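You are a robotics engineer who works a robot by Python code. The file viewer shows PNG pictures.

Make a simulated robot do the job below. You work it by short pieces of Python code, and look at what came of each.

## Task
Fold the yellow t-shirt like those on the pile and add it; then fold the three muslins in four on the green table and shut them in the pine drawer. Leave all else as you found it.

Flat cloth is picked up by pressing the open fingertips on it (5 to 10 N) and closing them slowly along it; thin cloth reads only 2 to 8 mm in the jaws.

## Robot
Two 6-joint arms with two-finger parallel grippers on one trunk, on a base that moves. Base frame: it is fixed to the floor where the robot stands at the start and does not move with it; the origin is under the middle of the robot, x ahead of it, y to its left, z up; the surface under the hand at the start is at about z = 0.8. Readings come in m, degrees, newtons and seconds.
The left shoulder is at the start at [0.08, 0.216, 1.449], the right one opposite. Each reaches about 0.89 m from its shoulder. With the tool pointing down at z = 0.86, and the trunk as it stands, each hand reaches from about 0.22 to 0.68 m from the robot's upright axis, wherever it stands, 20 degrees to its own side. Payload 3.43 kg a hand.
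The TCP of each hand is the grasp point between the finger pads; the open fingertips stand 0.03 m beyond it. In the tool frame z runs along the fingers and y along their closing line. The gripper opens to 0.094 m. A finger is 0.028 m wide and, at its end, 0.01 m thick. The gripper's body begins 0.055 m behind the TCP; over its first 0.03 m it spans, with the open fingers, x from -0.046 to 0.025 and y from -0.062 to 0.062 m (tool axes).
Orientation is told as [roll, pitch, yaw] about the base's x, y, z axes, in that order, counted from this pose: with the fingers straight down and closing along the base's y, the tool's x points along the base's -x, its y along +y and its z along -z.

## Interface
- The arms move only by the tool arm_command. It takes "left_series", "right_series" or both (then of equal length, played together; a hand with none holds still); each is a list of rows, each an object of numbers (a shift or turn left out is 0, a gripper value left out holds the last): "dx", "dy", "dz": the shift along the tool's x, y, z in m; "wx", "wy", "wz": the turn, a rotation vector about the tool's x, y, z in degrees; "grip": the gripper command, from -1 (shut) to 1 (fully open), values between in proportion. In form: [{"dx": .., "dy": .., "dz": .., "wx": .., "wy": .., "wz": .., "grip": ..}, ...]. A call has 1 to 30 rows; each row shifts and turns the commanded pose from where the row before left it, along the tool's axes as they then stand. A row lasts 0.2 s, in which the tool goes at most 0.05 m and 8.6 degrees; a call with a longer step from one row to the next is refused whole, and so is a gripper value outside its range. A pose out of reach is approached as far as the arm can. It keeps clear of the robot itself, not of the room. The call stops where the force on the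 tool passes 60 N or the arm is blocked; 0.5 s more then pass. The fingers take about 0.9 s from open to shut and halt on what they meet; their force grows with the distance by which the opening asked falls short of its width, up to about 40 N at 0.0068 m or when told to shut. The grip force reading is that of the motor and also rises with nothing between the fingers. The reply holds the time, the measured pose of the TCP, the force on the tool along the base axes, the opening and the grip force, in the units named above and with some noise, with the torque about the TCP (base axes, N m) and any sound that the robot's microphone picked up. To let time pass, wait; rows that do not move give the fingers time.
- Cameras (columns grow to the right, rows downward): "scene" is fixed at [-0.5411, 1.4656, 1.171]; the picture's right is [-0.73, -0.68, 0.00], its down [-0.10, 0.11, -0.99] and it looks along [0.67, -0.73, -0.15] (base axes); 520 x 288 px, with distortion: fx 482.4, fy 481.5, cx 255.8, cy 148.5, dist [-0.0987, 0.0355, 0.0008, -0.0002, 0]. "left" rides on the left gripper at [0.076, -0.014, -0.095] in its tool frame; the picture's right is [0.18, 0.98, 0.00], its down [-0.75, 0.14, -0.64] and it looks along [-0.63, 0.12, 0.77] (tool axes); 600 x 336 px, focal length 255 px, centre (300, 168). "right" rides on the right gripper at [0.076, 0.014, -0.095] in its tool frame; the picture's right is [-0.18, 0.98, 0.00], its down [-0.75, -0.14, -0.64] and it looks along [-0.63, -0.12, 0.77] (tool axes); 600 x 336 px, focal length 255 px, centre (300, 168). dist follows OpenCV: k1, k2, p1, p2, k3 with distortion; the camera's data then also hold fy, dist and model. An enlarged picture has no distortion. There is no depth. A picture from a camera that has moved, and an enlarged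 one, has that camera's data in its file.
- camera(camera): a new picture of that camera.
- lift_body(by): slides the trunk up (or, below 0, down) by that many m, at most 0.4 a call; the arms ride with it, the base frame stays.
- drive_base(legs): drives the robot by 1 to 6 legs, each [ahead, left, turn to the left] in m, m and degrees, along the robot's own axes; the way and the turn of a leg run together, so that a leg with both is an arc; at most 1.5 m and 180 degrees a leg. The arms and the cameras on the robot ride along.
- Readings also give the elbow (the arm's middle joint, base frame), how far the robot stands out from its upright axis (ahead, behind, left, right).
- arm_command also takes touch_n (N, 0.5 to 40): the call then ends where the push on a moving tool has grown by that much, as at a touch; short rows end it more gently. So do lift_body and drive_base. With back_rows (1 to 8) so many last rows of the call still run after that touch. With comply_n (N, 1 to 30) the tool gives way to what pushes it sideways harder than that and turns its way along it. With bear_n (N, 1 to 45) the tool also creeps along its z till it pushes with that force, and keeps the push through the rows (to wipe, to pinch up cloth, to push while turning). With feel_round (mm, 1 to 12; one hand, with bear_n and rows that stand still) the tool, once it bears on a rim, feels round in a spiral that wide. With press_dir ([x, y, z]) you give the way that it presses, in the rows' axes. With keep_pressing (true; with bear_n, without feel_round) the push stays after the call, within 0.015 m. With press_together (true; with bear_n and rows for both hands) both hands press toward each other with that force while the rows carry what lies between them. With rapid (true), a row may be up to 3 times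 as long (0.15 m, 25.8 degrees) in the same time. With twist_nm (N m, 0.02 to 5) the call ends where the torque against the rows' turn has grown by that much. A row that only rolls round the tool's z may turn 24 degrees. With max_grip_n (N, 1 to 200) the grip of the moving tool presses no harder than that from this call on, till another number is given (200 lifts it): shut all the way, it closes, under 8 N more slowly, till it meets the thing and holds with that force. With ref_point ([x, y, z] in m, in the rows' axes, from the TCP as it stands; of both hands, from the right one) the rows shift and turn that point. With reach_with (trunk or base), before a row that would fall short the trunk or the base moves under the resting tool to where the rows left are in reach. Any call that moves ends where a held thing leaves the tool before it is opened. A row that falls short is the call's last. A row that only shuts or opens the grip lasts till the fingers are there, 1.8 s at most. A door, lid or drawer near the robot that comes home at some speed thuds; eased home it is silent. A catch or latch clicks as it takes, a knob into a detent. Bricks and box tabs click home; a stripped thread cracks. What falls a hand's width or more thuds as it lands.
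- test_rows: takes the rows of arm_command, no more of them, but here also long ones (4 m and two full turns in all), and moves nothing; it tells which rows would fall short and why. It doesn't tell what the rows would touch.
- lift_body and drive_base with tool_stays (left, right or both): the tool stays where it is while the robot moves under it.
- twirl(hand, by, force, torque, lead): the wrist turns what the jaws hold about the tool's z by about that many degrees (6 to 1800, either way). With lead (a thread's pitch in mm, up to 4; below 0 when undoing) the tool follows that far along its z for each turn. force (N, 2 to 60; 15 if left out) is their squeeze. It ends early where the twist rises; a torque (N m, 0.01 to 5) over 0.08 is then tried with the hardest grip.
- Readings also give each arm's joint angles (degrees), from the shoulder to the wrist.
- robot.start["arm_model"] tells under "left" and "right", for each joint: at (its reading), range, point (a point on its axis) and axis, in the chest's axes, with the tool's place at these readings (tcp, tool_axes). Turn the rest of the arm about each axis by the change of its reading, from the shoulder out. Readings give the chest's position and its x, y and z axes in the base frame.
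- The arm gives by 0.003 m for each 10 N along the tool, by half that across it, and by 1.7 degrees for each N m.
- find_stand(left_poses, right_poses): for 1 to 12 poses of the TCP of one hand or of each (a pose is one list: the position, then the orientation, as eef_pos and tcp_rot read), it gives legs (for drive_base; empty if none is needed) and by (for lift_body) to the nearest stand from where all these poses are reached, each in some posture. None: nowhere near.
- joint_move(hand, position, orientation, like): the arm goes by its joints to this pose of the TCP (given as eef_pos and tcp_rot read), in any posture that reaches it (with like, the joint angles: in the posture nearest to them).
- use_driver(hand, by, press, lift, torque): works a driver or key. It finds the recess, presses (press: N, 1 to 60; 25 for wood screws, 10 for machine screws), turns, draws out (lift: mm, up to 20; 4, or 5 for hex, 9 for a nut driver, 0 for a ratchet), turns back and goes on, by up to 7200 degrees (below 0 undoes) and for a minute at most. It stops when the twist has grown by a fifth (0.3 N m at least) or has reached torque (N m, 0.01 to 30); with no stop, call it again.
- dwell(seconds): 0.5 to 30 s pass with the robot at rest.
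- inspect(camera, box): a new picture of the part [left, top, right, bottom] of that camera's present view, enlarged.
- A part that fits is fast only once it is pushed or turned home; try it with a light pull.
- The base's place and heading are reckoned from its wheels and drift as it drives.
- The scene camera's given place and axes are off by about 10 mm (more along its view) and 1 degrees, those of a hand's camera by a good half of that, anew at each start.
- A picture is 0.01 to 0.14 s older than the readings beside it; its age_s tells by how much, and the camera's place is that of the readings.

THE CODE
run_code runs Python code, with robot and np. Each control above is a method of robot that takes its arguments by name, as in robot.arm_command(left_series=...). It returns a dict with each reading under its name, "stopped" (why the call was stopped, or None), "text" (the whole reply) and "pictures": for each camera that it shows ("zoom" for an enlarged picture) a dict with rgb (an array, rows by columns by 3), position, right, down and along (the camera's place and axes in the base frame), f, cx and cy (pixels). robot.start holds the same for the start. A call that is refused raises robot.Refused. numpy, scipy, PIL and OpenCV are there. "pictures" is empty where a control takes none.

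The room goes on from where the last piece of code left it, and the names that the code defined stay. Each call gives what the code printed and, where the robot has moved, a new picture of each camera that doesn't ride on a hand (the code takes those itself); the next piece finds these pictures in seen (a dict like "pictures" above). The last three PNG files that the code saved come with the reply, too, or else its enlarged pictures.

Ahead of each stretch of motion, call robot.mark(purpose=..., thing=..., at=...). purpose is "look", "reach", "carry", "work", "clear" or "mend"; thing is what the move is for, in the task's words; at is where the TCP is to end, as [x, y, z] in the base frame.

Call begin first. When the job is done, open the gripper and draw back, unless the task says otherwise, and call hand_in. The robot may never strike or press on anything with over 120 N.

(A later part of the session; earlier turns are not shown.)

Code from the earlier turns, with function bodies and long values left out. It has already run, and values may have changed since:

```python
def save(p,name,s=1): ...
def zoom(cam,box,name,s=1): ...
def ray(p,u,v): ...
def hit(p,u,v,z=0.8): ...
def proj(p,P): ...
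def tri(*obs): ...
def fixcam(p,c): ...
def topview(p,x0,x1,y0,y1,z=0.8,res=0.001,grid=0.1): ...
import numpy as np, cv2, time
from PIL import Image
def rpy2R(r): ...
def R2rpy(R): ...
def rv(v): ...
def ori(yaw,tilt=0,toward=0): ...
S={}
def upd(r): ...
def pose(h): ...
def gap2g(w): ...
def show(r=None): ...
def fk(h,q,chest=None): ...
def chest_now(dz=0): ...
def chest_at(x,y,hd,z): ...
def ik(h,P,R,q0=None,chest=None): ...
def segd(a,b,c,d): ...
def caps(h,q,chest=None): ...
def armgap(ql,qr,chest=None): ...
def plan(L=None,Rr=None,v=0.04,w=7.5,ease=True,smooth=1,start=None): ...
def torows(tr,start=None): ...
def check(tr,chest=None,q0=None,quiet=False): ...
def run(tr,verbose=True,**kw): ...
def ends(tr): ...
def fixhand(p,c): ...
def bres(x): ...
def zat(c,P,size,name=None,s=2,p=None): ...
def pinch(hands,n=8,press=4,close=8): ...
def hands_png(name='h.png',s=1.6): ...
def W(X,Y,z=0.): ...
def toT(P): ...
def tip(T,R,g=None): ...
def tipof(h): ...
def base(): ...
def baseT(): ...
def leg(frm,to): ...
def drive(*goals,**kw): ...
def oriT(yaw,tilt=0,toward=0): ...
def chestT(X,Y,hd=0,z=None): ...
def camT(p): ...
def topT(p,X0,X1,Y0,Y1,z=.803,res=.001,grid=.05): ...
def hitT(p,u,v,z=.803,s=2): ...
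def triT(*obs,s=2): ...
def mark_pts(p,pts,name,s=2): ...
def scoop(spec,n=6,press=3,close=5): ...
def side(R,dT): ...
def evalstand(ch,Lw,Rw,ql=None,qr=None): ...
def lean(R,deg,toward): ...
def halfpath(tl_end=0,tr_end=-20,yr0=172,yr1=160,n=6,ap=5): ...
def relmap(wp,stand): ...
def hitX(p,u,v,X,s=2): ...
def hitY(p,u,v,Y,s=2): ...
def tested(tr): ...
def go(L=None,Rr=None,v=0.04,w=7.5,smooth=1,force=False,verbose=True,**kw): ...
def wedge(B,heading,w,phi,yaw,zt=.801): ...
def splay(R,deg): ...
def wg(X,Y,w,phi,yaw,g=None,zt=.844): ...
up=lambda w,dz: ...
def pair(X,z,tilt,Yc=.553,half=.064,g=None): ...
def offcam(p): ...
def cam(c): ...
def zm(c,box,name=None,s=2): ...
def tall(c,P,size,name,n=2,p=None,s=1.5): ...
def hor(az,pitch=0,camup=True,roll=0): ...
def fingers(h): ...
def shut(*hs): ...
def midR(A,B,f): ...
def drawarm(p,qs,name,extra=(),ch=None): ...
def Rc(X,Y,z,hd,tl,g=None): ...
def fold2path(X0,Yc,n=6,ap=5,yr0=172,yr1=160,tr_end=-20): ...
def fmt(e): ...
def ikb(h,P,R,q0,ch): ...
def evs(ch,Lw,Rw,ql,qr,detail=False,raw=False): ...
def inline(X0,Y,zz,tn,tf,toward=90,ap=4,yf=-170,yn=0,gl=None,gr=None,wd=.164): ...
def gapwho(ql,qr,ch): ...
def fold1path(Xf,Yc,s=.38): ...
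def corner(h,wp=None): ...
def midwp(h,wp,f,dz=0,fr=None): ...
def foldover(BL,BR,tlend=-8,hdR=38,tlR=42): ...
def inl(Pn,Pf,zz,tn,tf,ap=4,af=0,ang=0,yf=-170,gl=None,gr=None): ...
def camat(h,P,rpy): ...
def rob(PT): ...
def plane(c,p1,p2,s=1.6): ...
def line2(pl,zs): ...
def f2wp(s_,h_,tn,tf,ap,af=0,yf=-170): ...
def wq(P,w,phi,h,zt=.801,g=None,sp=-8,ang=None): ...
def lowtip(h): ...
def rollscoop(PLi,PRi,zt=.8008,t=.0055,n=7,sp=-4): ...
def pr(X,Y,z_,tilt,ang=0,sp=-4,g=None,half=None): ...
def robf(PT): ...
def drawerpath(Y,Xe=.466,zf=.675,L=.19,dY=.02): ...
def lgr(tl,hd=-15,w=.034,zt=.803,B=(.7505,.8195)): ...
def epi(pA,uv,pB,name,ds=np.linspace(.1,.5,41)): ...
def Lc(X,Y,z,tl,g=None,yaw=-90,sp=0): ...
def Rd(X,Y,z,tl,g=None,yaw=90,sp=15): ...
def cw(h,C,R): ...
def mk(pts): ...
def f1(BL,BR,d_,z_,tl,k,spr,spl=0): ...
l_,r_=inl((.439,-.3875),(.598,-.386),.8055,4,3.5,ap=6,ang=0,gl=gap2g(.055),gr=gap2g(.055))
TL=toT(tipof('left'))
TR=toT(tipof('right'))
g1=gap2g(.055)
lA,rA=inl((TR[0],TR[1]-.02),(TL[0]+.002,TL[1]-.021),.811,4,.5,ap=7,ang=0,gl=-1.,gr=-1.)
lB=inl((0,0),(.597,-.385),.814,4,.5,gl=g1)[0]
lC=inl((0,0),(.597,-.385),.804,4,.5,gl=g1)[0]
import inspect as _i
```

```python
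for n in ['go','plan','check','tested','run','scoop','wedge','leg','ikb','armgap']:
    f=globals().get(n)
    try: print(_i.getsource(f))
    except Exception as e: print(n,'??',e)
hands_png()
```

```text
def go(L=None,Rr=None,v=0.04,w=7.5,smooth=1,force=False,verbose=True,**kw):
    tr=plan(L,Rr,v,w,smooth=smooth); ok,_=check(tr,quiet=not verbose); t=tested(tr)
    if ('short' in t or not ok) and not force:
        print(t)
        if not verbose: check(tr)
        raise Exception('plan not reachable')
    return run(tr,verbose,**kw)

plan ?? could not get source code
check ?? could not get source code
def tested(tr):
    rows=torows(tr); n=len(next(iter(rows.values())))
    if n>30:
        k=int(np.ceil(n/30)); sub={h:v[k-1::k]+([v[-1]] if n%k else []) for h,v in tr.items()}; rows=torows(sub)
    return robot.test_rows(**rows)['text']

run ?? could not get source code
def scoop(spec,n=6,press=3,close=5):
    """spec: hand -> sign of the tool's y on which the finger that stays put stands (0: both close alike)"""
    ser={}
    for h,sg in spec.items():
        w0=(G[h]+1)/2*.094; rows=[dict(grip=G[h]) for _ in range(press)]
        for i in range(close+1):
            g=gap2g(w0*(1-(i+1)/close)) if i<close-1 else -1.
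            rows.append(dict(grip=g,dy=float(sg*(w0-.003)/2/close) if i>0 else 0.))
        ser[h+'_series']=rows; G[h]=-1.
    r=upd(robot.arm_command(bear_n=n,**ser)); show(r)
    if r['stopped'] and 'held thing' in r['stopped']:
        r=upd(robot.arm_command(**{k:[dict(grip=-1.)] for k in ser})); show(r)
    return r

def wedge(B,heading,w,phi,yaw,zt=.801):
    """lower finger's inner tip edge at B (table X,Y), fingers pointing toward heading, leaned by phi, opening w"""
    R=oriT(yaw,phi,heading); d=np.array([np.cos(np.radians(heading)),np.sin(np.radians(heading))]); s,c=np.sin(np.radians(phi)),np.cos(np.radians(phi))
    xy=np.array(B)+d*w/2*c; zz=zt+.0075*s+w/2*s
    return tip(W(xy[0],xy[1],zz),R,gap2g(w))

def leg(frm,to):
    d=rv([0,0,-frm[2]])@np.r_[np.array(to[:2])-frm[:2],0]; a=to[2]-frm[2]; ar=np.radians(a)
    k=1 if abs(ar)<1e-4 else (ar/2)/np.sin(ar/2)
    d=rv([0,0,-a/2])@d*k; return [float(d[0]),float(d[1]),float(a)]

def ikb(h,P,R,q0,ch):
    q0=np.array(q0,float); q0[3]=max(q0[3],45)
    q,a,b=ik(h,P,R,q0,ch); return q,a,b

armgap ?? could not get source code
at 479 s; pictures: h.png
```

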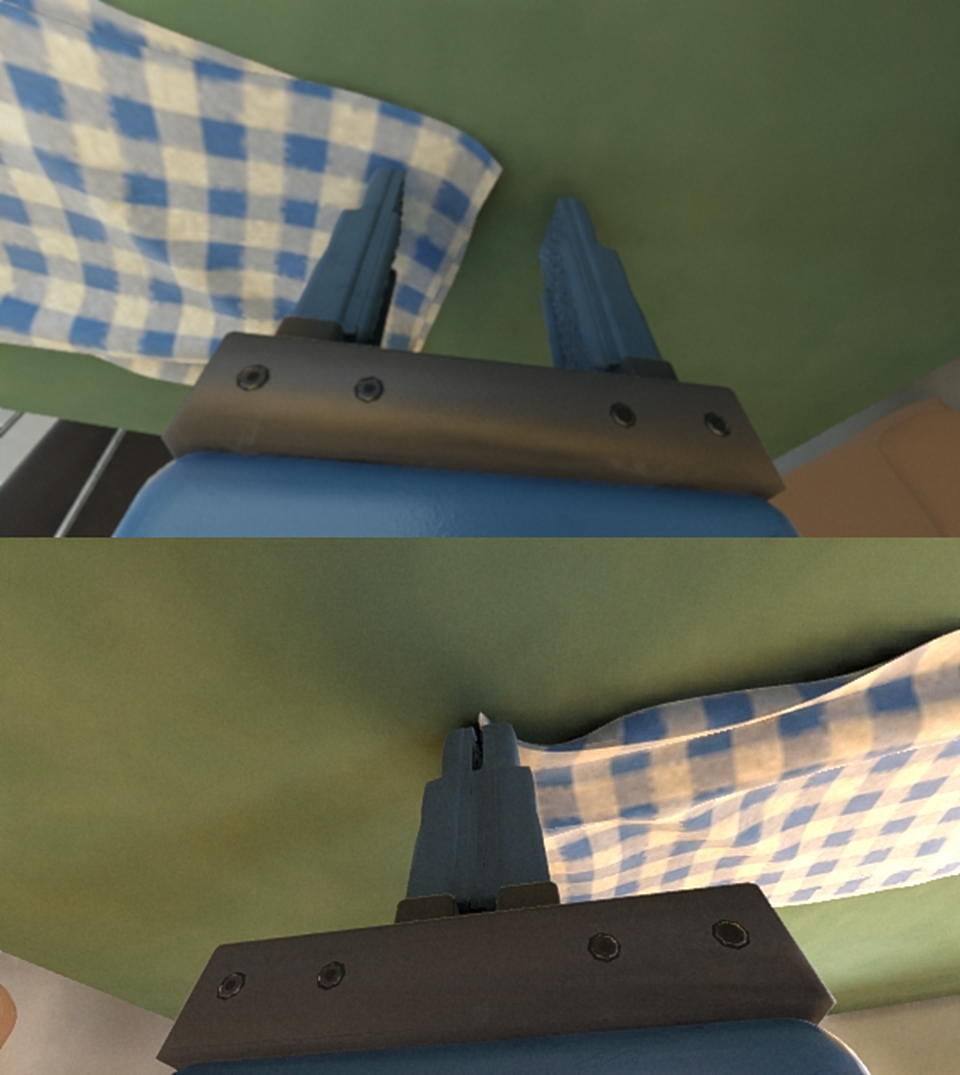

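```python
robot.mark(purpose='reach',thing='far right corner of the blue muslin',at=[float(x) for x in lC[0]])
go([lC],verbose=False)
r=scoop({'left':side(pose('left')[1],(0,1))},n=8,press=4,close=6)
print(toT(tipof('left')),lowtip('left'))
z=zat('left',tipof('left'),.07,'z.png')
hands_png()
```

```text
left [ 0.5324 -0.4476  0.8316] [-0.1, 0.3, -179.0] F [-1.2, -4.1, 5.5] gap 0.002 18.5 q [-18.2, 23.3, 0.0, 61.5, -0.4, -84.7, -122.1]
right [ 0.3724 -0.4447  0.8386] [4.1, -7.0, -9.0] F [0.6, 1.1, -1.1] gap 0.002 13.5 q [-25.7, 0.7, 0.0, 92.8, 4.6, -86.9, -4.2]
t 482.5 base [0.0683, -0.1571, -38.6] chest [0.0658, -0.1563, 1.4206] out [0.62, 0.37, 0.37, 0.38]
  > left joints allow a turn about the tool's z of: [50.0, -290.0]
  > stops so far: 1
[ 0.5941 -0.3618  0.8016] [0.8015, 0.8015]
at 482 s; pictures: scene, z.png, h.png
```

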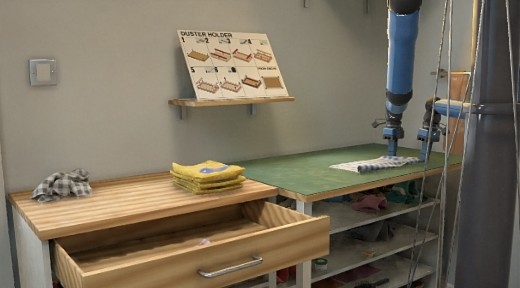

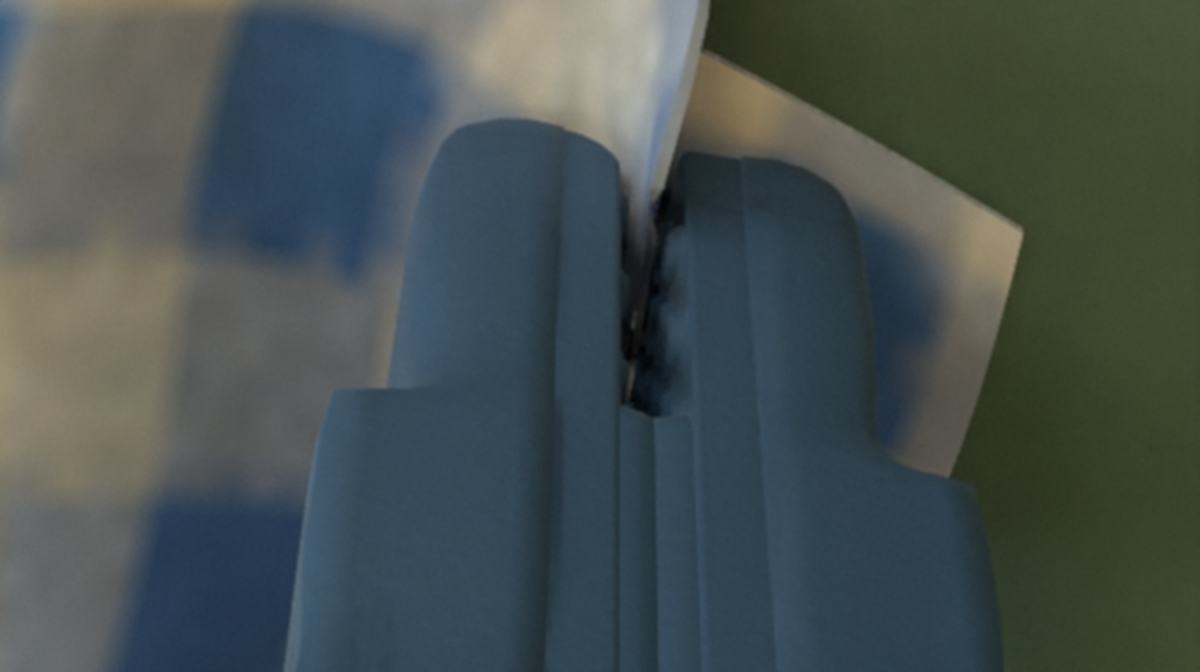

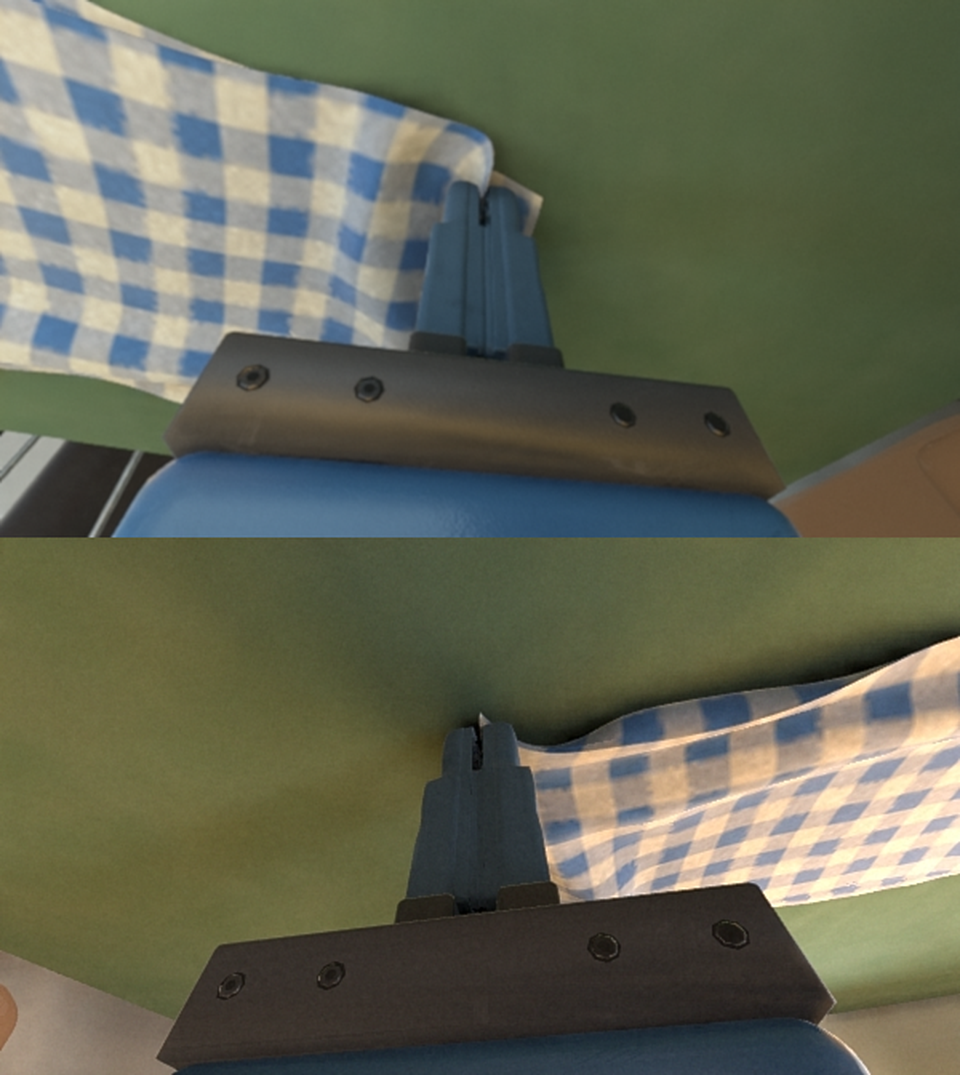

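```python
for u,v in [(1022,233),(705,52),(950,475)]: print(hitT(z,u,v,.802))
print([toT(f).round(4) for f in fingers('left')])
p=cam('left'); im=topT(p,.50,.66,-.43,-.25,z=.803,res=.00025,grid=.02)
print(type(im))
try: Image.fromarray(im).save('t.png')
except Exception as e: im.save('t.png')
zs=zat('scene',W(.55,-.33,.81),.16,'s.png')
```

```text
[ 0.6094 -0.3816  0.802 ]
[ 0.6135 -0.3606  0.802 ]
[ 0.5928 -0.3848  0.802 ]
[array([ 0.5841, -0.3625,  0.7995]), array([ 0.5824, -0.3527,  0.7996]), array([ 0.6038, -0.3592,  0.7997]), array([ 0.6021, -0.3493,  0.7997]), array([ 0.5844, -0.3645,  0.7995]), array([ 0.5861, -0.3744,  0.7995]), array([ 0.6042, -0.3611,  0.7997]), array([ 0.6058, -0.371 ,  0.7996])]
<class 'numpy.ndarray'>
at 482 s; pictures: t.png, s.png
```

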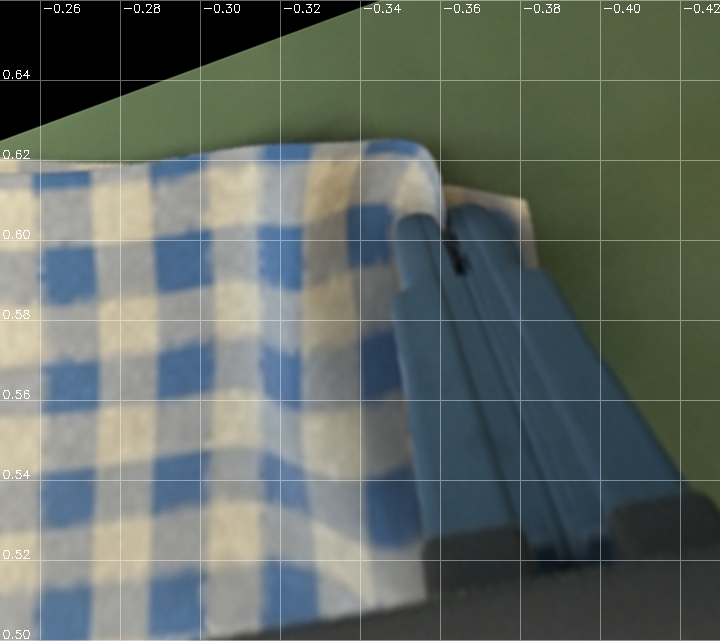

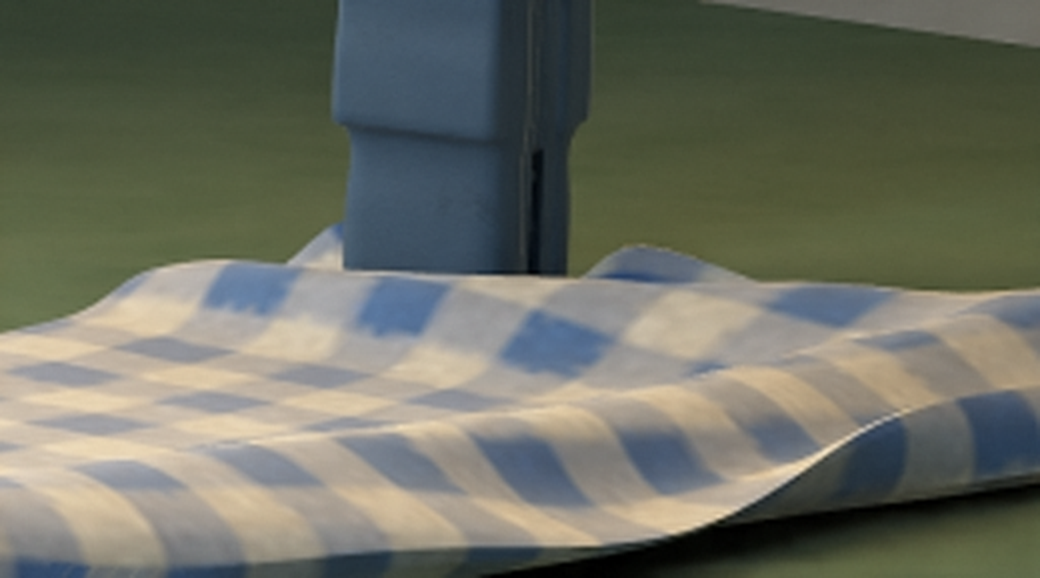

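```python
N0=toT(tipof('right'));F0=toT(tipof('left'))
l,r_=inl(N0[:2]+[0,.008],F0[:2]+[0,.008],.828,5,2,ap=8,af=0)
robot.mark(purpose='work',thing='blue muslin, second fold',at=[float(x) for x in l[0]])
go([l],[r_],verbose=False,v=.02)
z=zat('left',tipof('left'),.09,'z.png')
zs=zat('scene',W(.52,-.33,.82),.16,'s.png')
hands_png()
```

```text
at 483 s; pictures: scene, z.png, s.png, h.png
```

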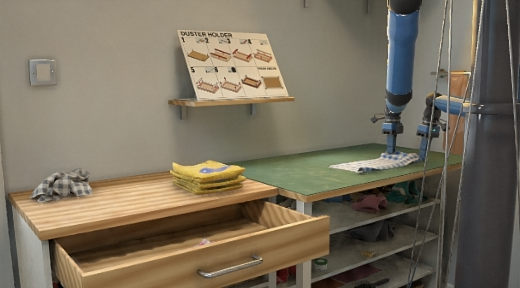

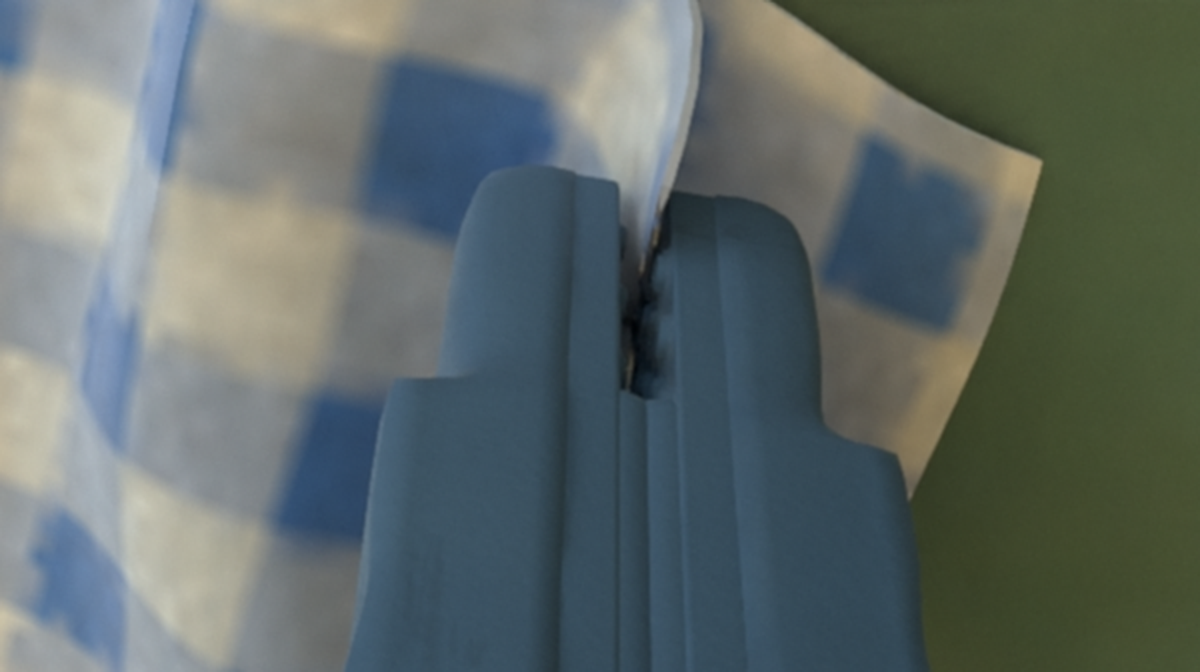

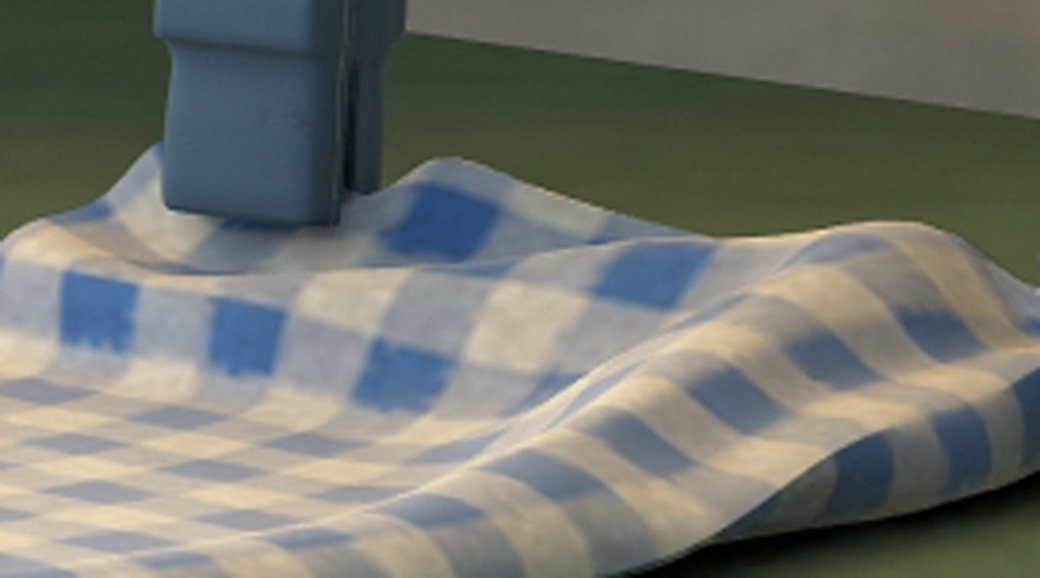

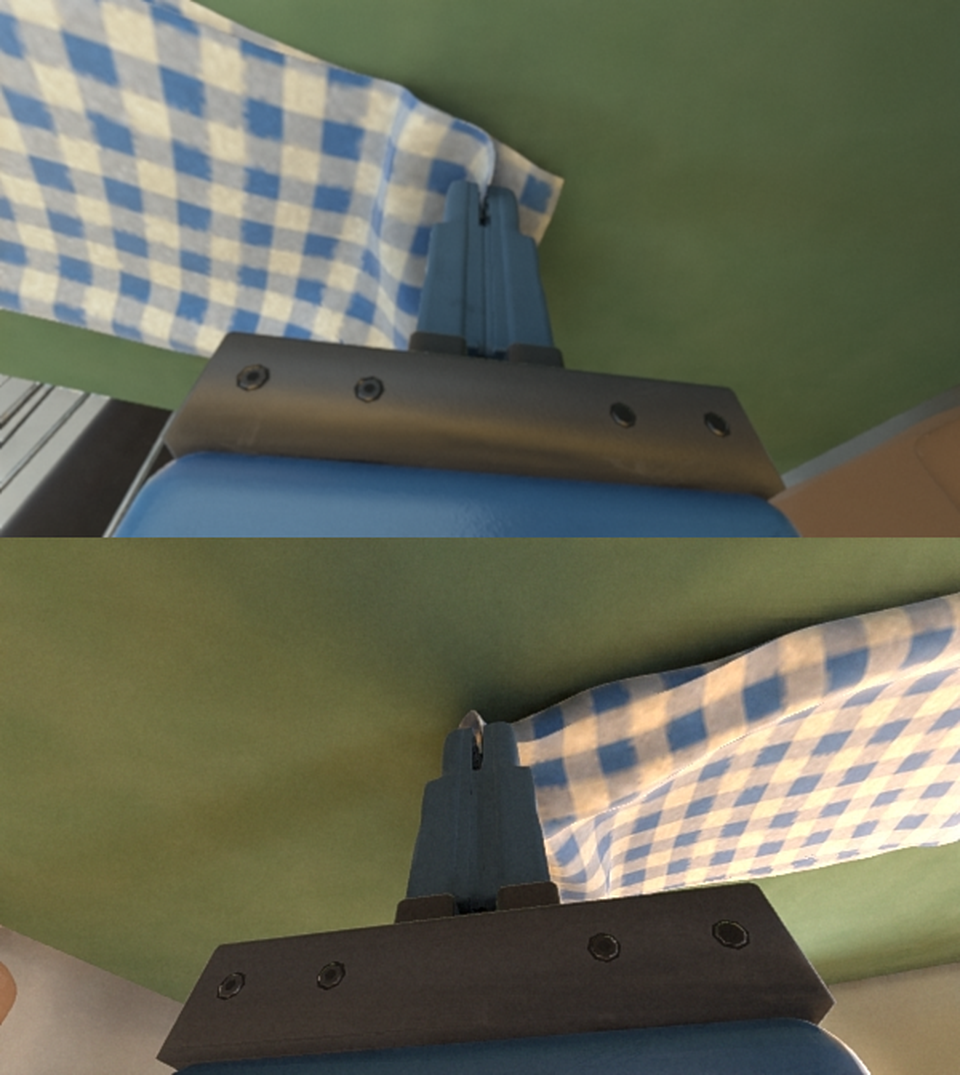

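```python
Rl=oriT(-170,0,90)
a=tip(W(.595,-.369,.812),Rl,-1.)
b=tip(W(.599,-.368,.819),Rl,gap2g(.07))
robot.mark(purpose='mend',thing='far right corner of the blue muslin',at=[float(x) for x in b[0]])
go([a],verbose=False,v=.02)
go([tip(W(.596,-.369,.815),Rl,gap2g(.03)),b],verbose=False,v=.004)
print(S['left_finger_gap'],toT(tipof('left')))
p=cam('left'); im=topT(p,.50,.66,-.43,-.25,z=.803,res=.00025,grid=.02); Image.fromarray(im).save('t.png')
zs=zat('scene',W(.52,-.33,.82),.16,'s.png')
hands_png()
```

```text
0.0694 [ 0.5987 -0.3682  0.819 ]
at 486 s; pictures: scene, t.png, s.png, h.png
```

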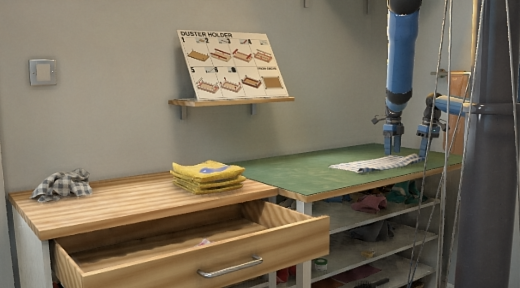

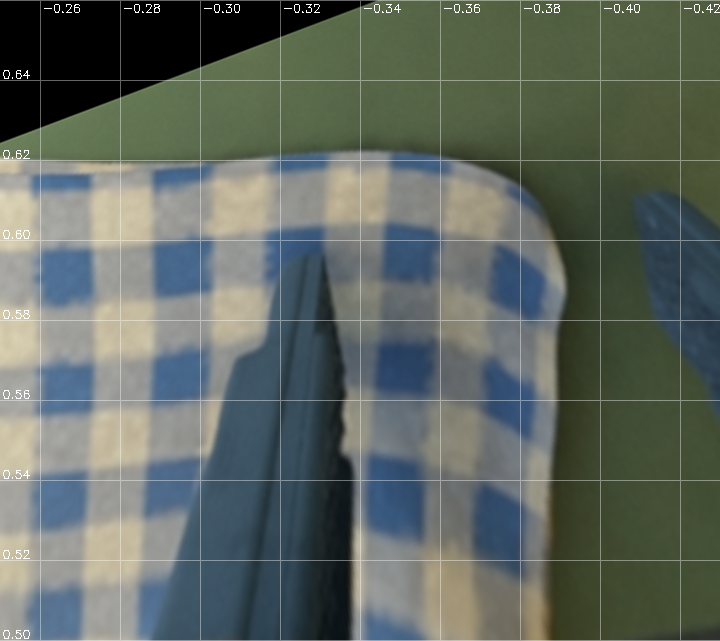

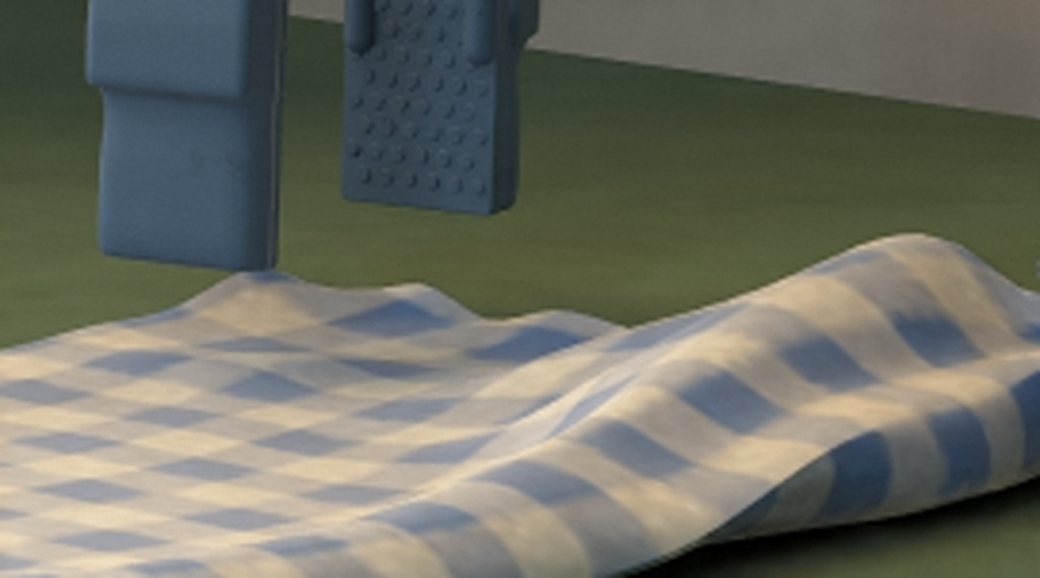

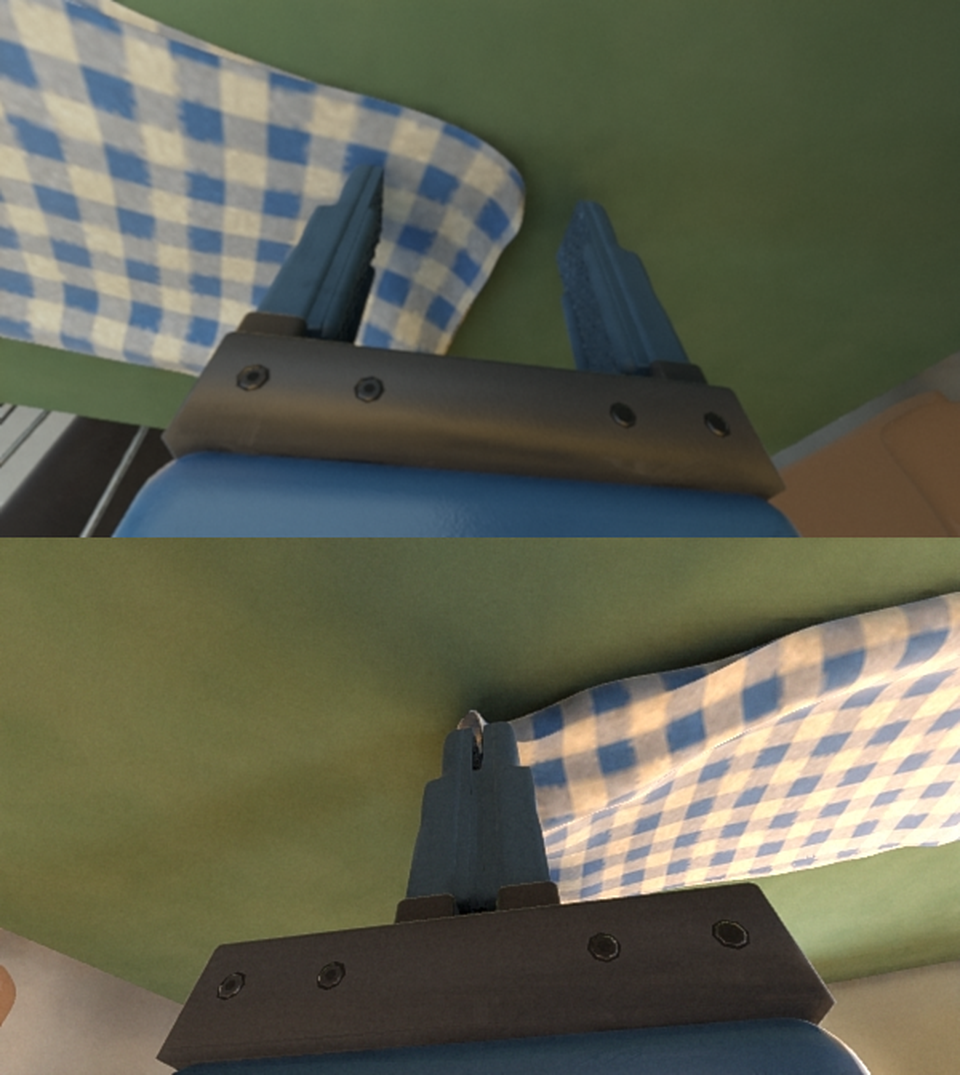

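```python
z=zat('left',W(.605,-.375,.805),.09,'z.png')
print([toT(f).round(4) for f in fingers('left')])
```

```text
[array([ 0.5828, -0.3358,  0.817 ]), array([ 0.581 , -0.3259,  0.817 ]), array([ 0.6025, -0.3323,  0.817 ]), array([ 0.6007, -0.3224,  0.817 ]), array([ 0.595 , -0.4041,  0.817 ]), array([ 0.5967, -0.4139,  0.817 ]), array([ 0.6147, -0.4006,  0.817 ]), array([ 0.6164, -0.4104,  0.817 ])]
at 486 s; pictures: z.png
```

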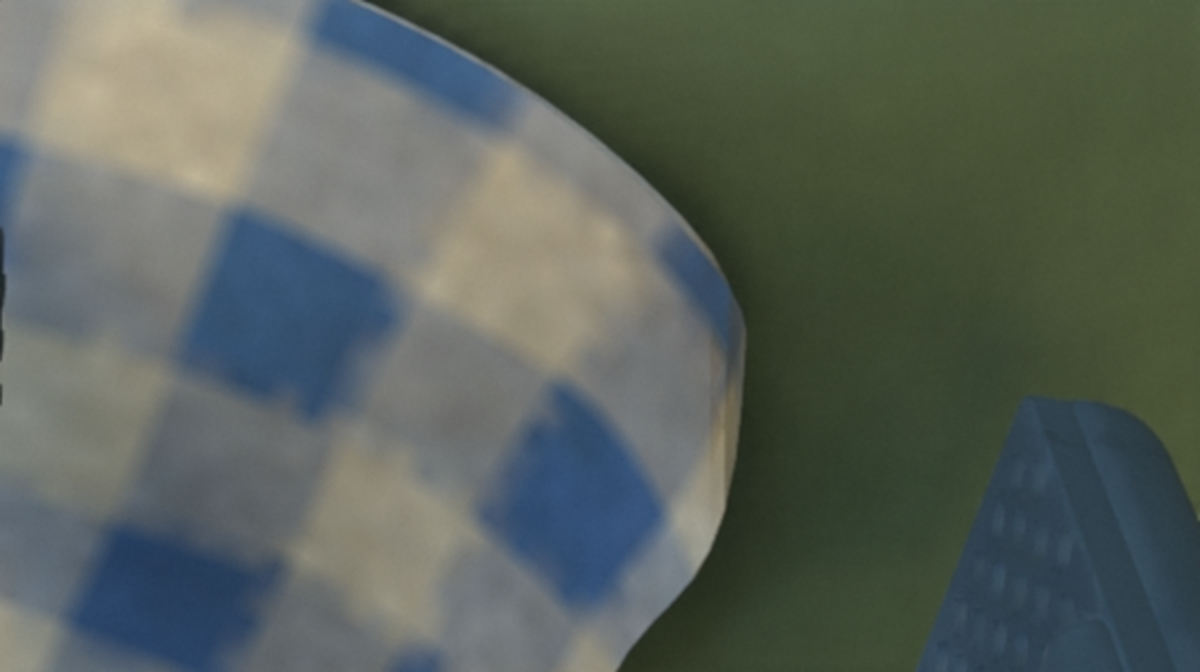

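```python
def pinch(spec,w0,t=.0008,n=9,press=4,close=9,zt=.8015,dry=False):
    """spec: hand -> (Pi: table X,Y of the inner finger's inner tip edge, R0 upright, dT: direction toward the inner finger)"""
    ws=[w0]*press+[w0*(1-(i+1)/close) for i in range(close-1)]+[.002,.002]
    tr={}
    for h,(Pi,R0,dT) in spec.items():
        sg=side(R0,dT); yT=toT(R0[:,1]*sg); hd=np.degrees(np.arctan2(yT[1],yT[0])); out=[]
        for i,w_ in enumerate(ws):
            R=lean(R0,min(3.5,np.degrees(np.arcsin(t/(w_+.0075)))),hd)
            nx=ws[min(i+1,len(ws)-1)]
            out.append(tip(W(Pi[0],Pi[1],zt)-R[:,1]*sg*w_/2,R,gap2g(nx) if nx>.005 else -1.))
        tr[h]=out
    if dry: return tr
    r=run(tr,bear_n=n)
    if r['stopped']: print('stopped',r['stopped']); r=shut(*spec)
    return r
spec={'left':((.595,-.334),Rl,(0,1))}
tr=pinch(spec,.07,dry=True)
w=up(tr['left'][0],.003)
robot.mark(purpose='mend',thing='far right corner of the blue muslin',at=[float(x) for x in w[0]])
go([w],verbose=False,v=.02)
r=pinch(spec,.07)
print(toT(tipof('left')),lowtip('left'))
z=zat('left',tipof('left'),.09,'z.png')
zs=zat('scene',W(.55,-.33,.82),.14,'s.png')
hands_png()
```

```text
left [ 0.5383 -0.4267  0.8312] [-2.9, 0.0, -179.0] F [-1.8, -5.3, 9.0] gap 0.007 7.1 q [-16.7, 22.2, 0.0, 63.0, -1.6, -87.6, -123.5]
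right [ 0.3727 -0.4376  0.8574] [5.3, -8.0, -8.7] F [-0.8, -0.3, -2.0] gap 0.002 13.8 q [-26.2, 0.0, 0.0, 96.9, 5.7, -89.3, -3.7]
t 490.4 base [0.0683, -0.1571, -38.6] chest [0.0655, -0.1571, 1.4206] out [0.62, 0.37, 0.37, 0.38]
  > left joints allow a turn about the tool's z of: [40.0, -290.0]
  > stops so far: 1
wall 17.0
[ 0.5964 -0.3389  0.8012] [0.8014, 0.8007]
at 490 s; pictures: scene, z.png, s.png, h.png
```

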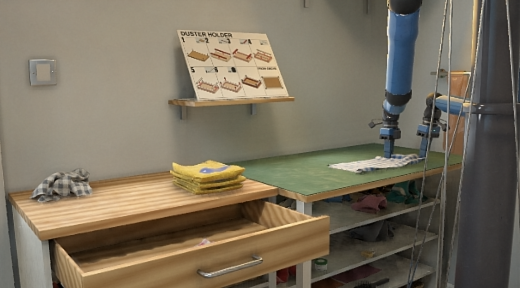

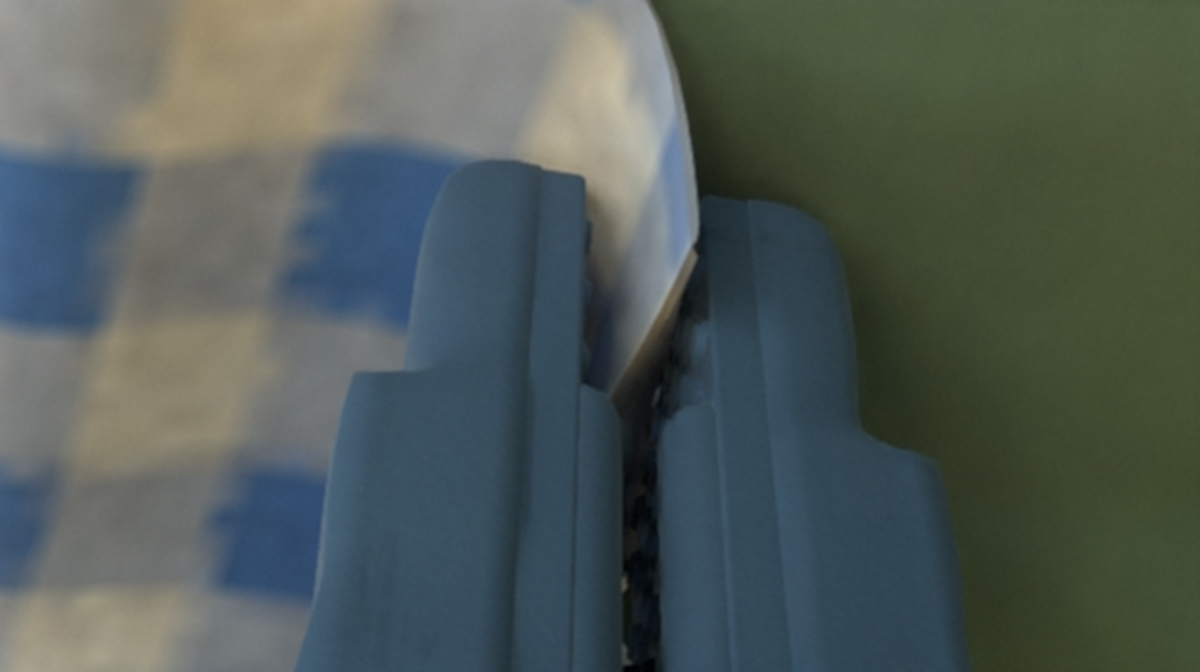

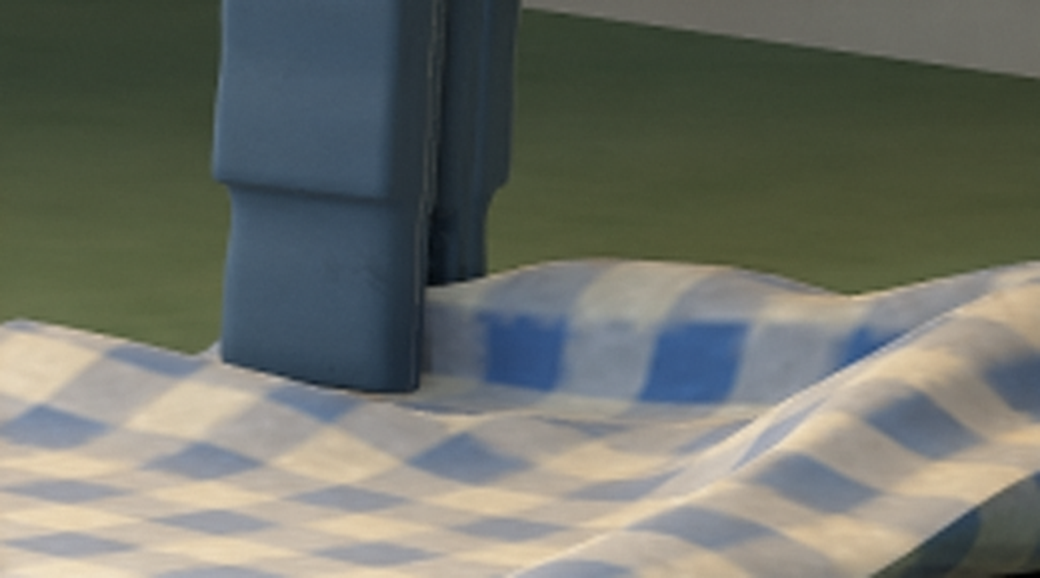

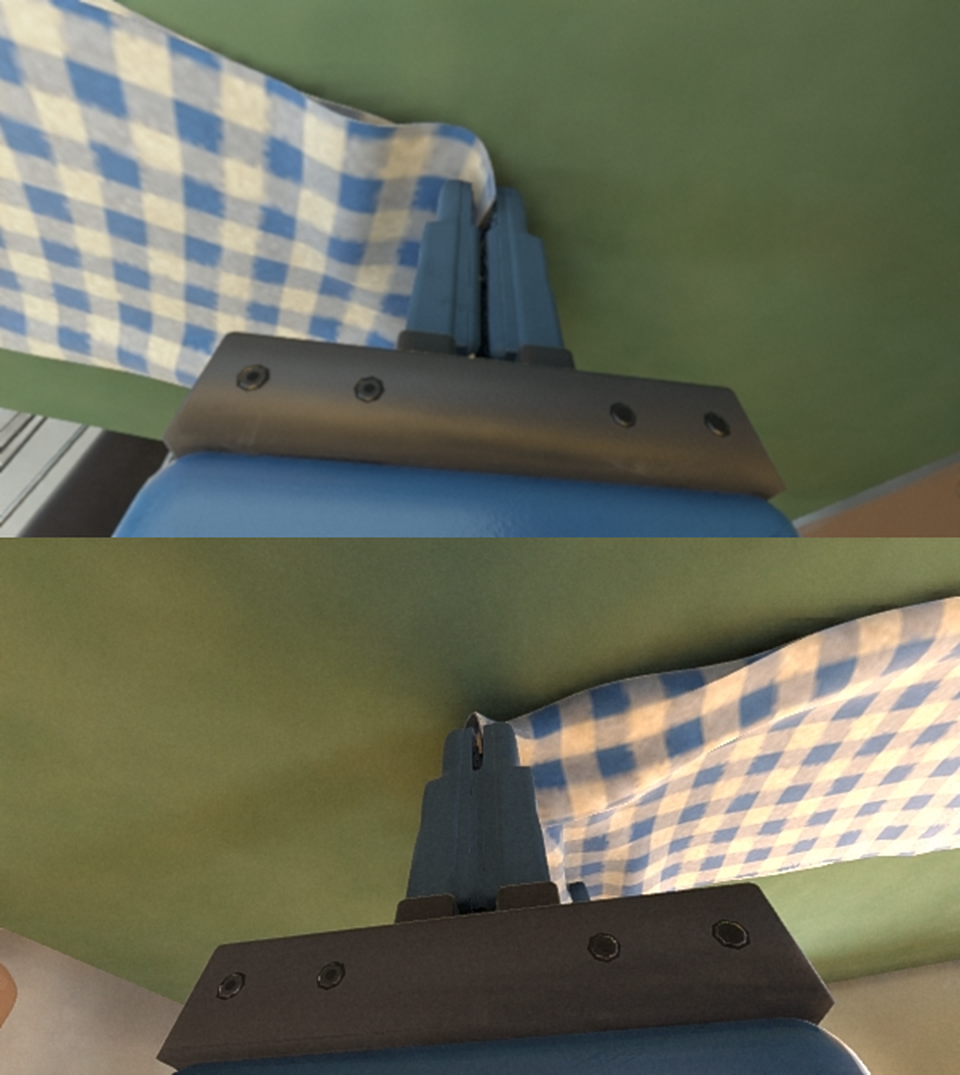

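```python
print([k for k in S if 'left' in k or 'joint' in k])
N0=np.array([.4392,-.3812]);F0=toT(tipof('left'))[:2]
N1=np.array([.440,-.012]);F1=np.array([.596,-.057])
def f2wp(s_,h_,tn,tf,ap,af=0,yf=-170,kf=.8,ang=0,gl=None,gr=None):
    n_=N0[:2]+(N1-N0[:2])*s_; f_=F0[:2]+(F1-F0[:2])*s_
    l,_=inl(n_,f_,.806+h_*kf,tn,tf,ap=ap,af=af,ang=ang,yf=yf,gl=gl); _,r_=inl(n_,f_,.806+h_,tn,tf,ap=ap,af=af,ang=ang,yf=yf,gr=gr)
    return l,r_
P1=[f2wp(*a) for a in [(.05,.04,5,2,9),(.12,.085,5,-3,11),(.27,.12,4,-8,12)]]
P3=[f2wp(*a) for a in [(.875,.086,8,-18,12,-2,-168),(.965,.04,8,-22,12,-2,-168),(1,.014,8,-22,12,-2,-168)]]
ql=np.array(S['left_joint_pos'] if 'left_joint_pos' in S else [-16.7,22.2,0,63,-1.6,-87.6,-123.5]); qr=np.array([-26.2,0,0,96.9,5.7,-89.3,-3.7])
print(evs(chestT(.091,-.145,-29.9),[p[0] for p in P1],[p[1] for p in P1],ql,qr,detail=True))
print(evs(chestT(.091,.02,-29.9),[p[0] for p in P3],[p[1] for p in P3],ql,qr,detail=True))
```

```text
['left_eef_pos', 'left_tcp_rot', 'left_wrist_force', 'left_torque', 'left_finger_gap', 'left_finger_force', 'left_joint angles', 'left_elbow', 'right_joint angles', 'trunk travel left (down, up)', "left joints allow a turn about the tool's z of", "right joints allow a turn about the tool's z of", 'left_mean force', 'left hand out of reach, approached as far as the arm can']
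[[   0.       0.       0.074  -16.      18.      75.      -1.     -95.    -125.     -28.      -1.     101.       5.     -91.      -2.   ]
 [   0.       0.       0.072  -12.      14.      88.       2.    -100.    -128.     -32.      -1.     109.       5.     -97.       3.   ]
 [   0.       0.       0.05    -5.       8.     100.       7.    -104.    -133.     -42.       1.     114.       1.    -102.      12.   ]]
e[0. 0.] gap0.050@2 elb[ 75. 101.] wr[-104. -102.] roll[133.  12.]
[[   0.       0.       0.043    1.       5.      98.      17.     -96.    -136.     -49.       1.     106.       4.     -94.      19.   ]
 [   0.       0.       0.052    6.       2.      94.      21.     -89.    -143.     -54.       2.      97.       3.     -85.      23.   ]
 [   0.       0.       0.05     8.       1.      91.      21.     -86.    -146.     -55.       3.      91.       2.     -80.      25.   ]]
e[0. 0.] gap0.043@0 elb[91. 91.] wr[-96. -94.] roll[146.  25.]
at 490 s; pictures: none, as the robot has not moved
```

```python
robot.mark(purpose='work',thing='blue muslin, second fold',at=[float(x) for x in P1[-1][0][0]])
r=go([p[0] for p in P1[:2]],[p[1] for p in P1[:2]],v=.025)
zs=zat('scene',W(.52,-.28,.85),.22,'s.png')
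hands_png()
```

```text
left rows 5 bad [] err [0. 0.] qmin [ -16.   14.    0.   70.   -1. -100. -128.] qmax [ -12.   20.    0.   88.    2.  -92. -124.] step 6.0 lowest link 0.92
right rows 5 bad [] err [0. 0.] qmin [-32.  -1.   0.  99.   5. -97.  -3.] qmax [-27.  -0.   0. 109.   5. -90.   3.] step 3.0 lowest link 0.935
arm gap 0.072 at 4
left [ 0.5435 -0.3867  0.9002] [2.1, -0.8, -178.5] F [-2.0, -0.8, 0.2] gap 0.0035 39.8 q [-11.7, 14.1, 0.0, 87.4, 1.9, -100.3, -127.8]
right [ 0.3776 -0.4008  0.9207] [4.9, -10.7, -8.8] F [-0.5, 0.3, -2.1] gap 0.002 13.0 q [-32.4, -0.8, 0.0, 109.0, 4.4, -97.2, 3.1]
t 491.7 base [0.0683, -0.1571, -38.6] chest [0.0663, -0.1568, 1.4206] out [0.59, 0.37, 0.37, 0.38]
  > left joints allow a turn about the tool's z of: [40.0, -300.0]
  > right joints allow a turn about the tool's z of: [170.0, -170.0]
  > stops so far: 1
wall 5.1
at 492 s; pictures: scene, s.png, h.png
```

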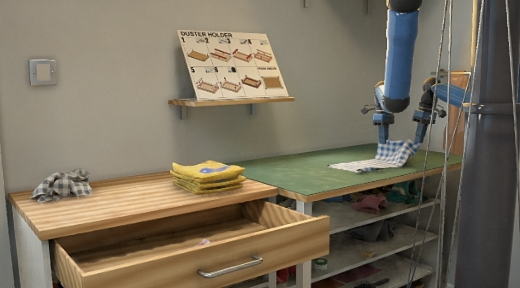

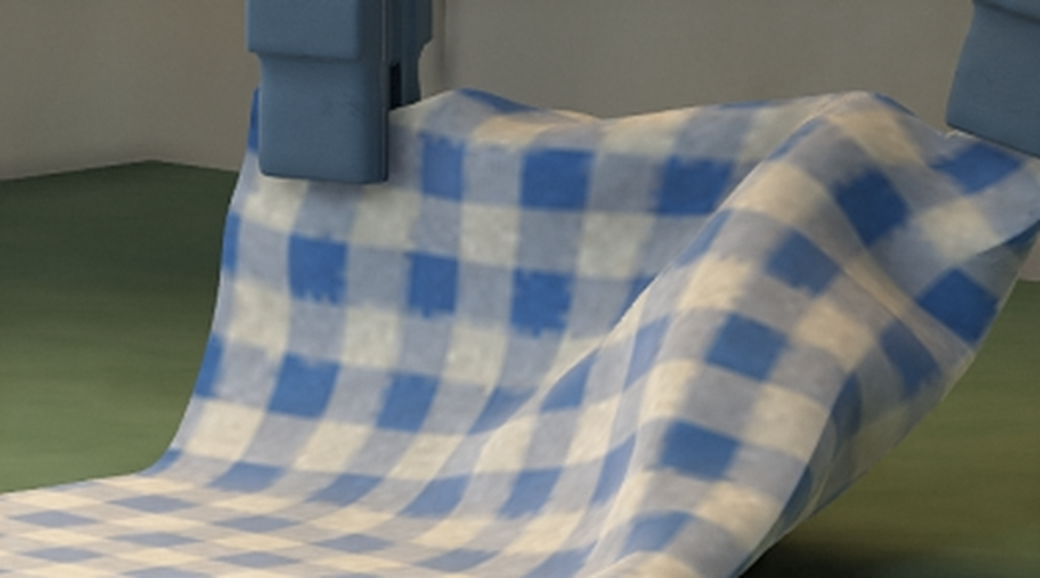

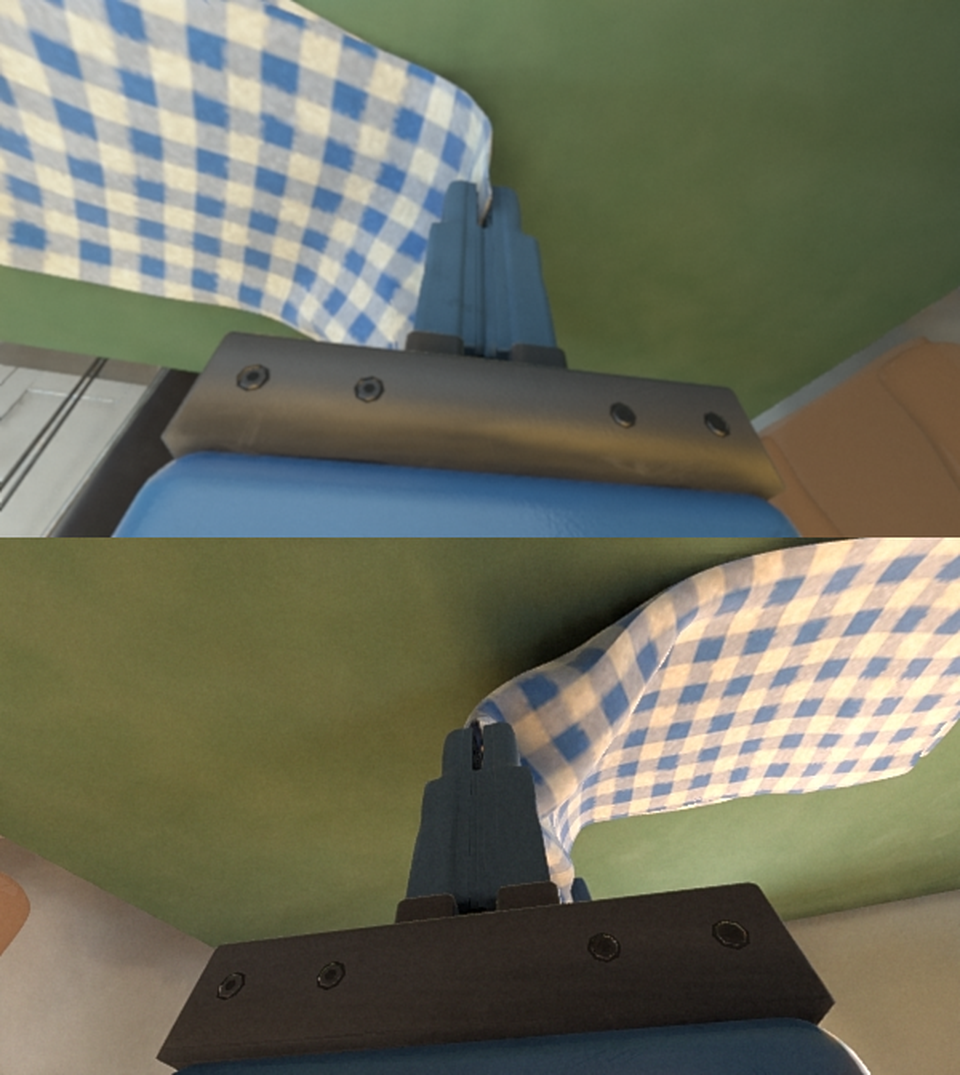

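```python
robot.mark(purpose='work',thing='blue muslin, second fold',at=[float(x) for x in P3[1][0][0]])
r=go([P1[2][0]],[P1[2][1]],v=.03,verbose=False)
r=drive((.091,.02,-29.9)); print(r['stopped'])
print(toT(tipof('left')),toT(tipof('right')))
zs=zat('scene',W(.52,-.12,.85),.22,'s.png')
hands_png()
```

```text
left [ 0.5766 -0.1801  0.931 ] [8.1, -1.4, -178.9] F [-1.9, -0.5, 0.5] gap 0.0035 40.2 q [-5.2, 8.5, 0.0, 100.1, 6.8, -103.8, -133.0]
right [ 0.4121 -0.1797  0.9552] [3.7, -12.2, -8.1] F [0.6, 0.7, -2.1] gap 0.002 13.5 q [-42.3, 0.9, 0.0, 113.3, 1.2, -101.5, 11.8]
t 495.4 base [0.0926, 0.007, -38.9] chest [0.0932, 0.0103, 1.4206] out [0.56, 0.41, 0.38, 0.35]
  > stops so far: 1
baseT [  0.0905   0.0209 -30.2   ]
None
[ 0.5972 -0.0951  0.9013] [ 0.4408 -0.1133  0.9259]
at 496 s; pictures: scene, s.png, h.png
```

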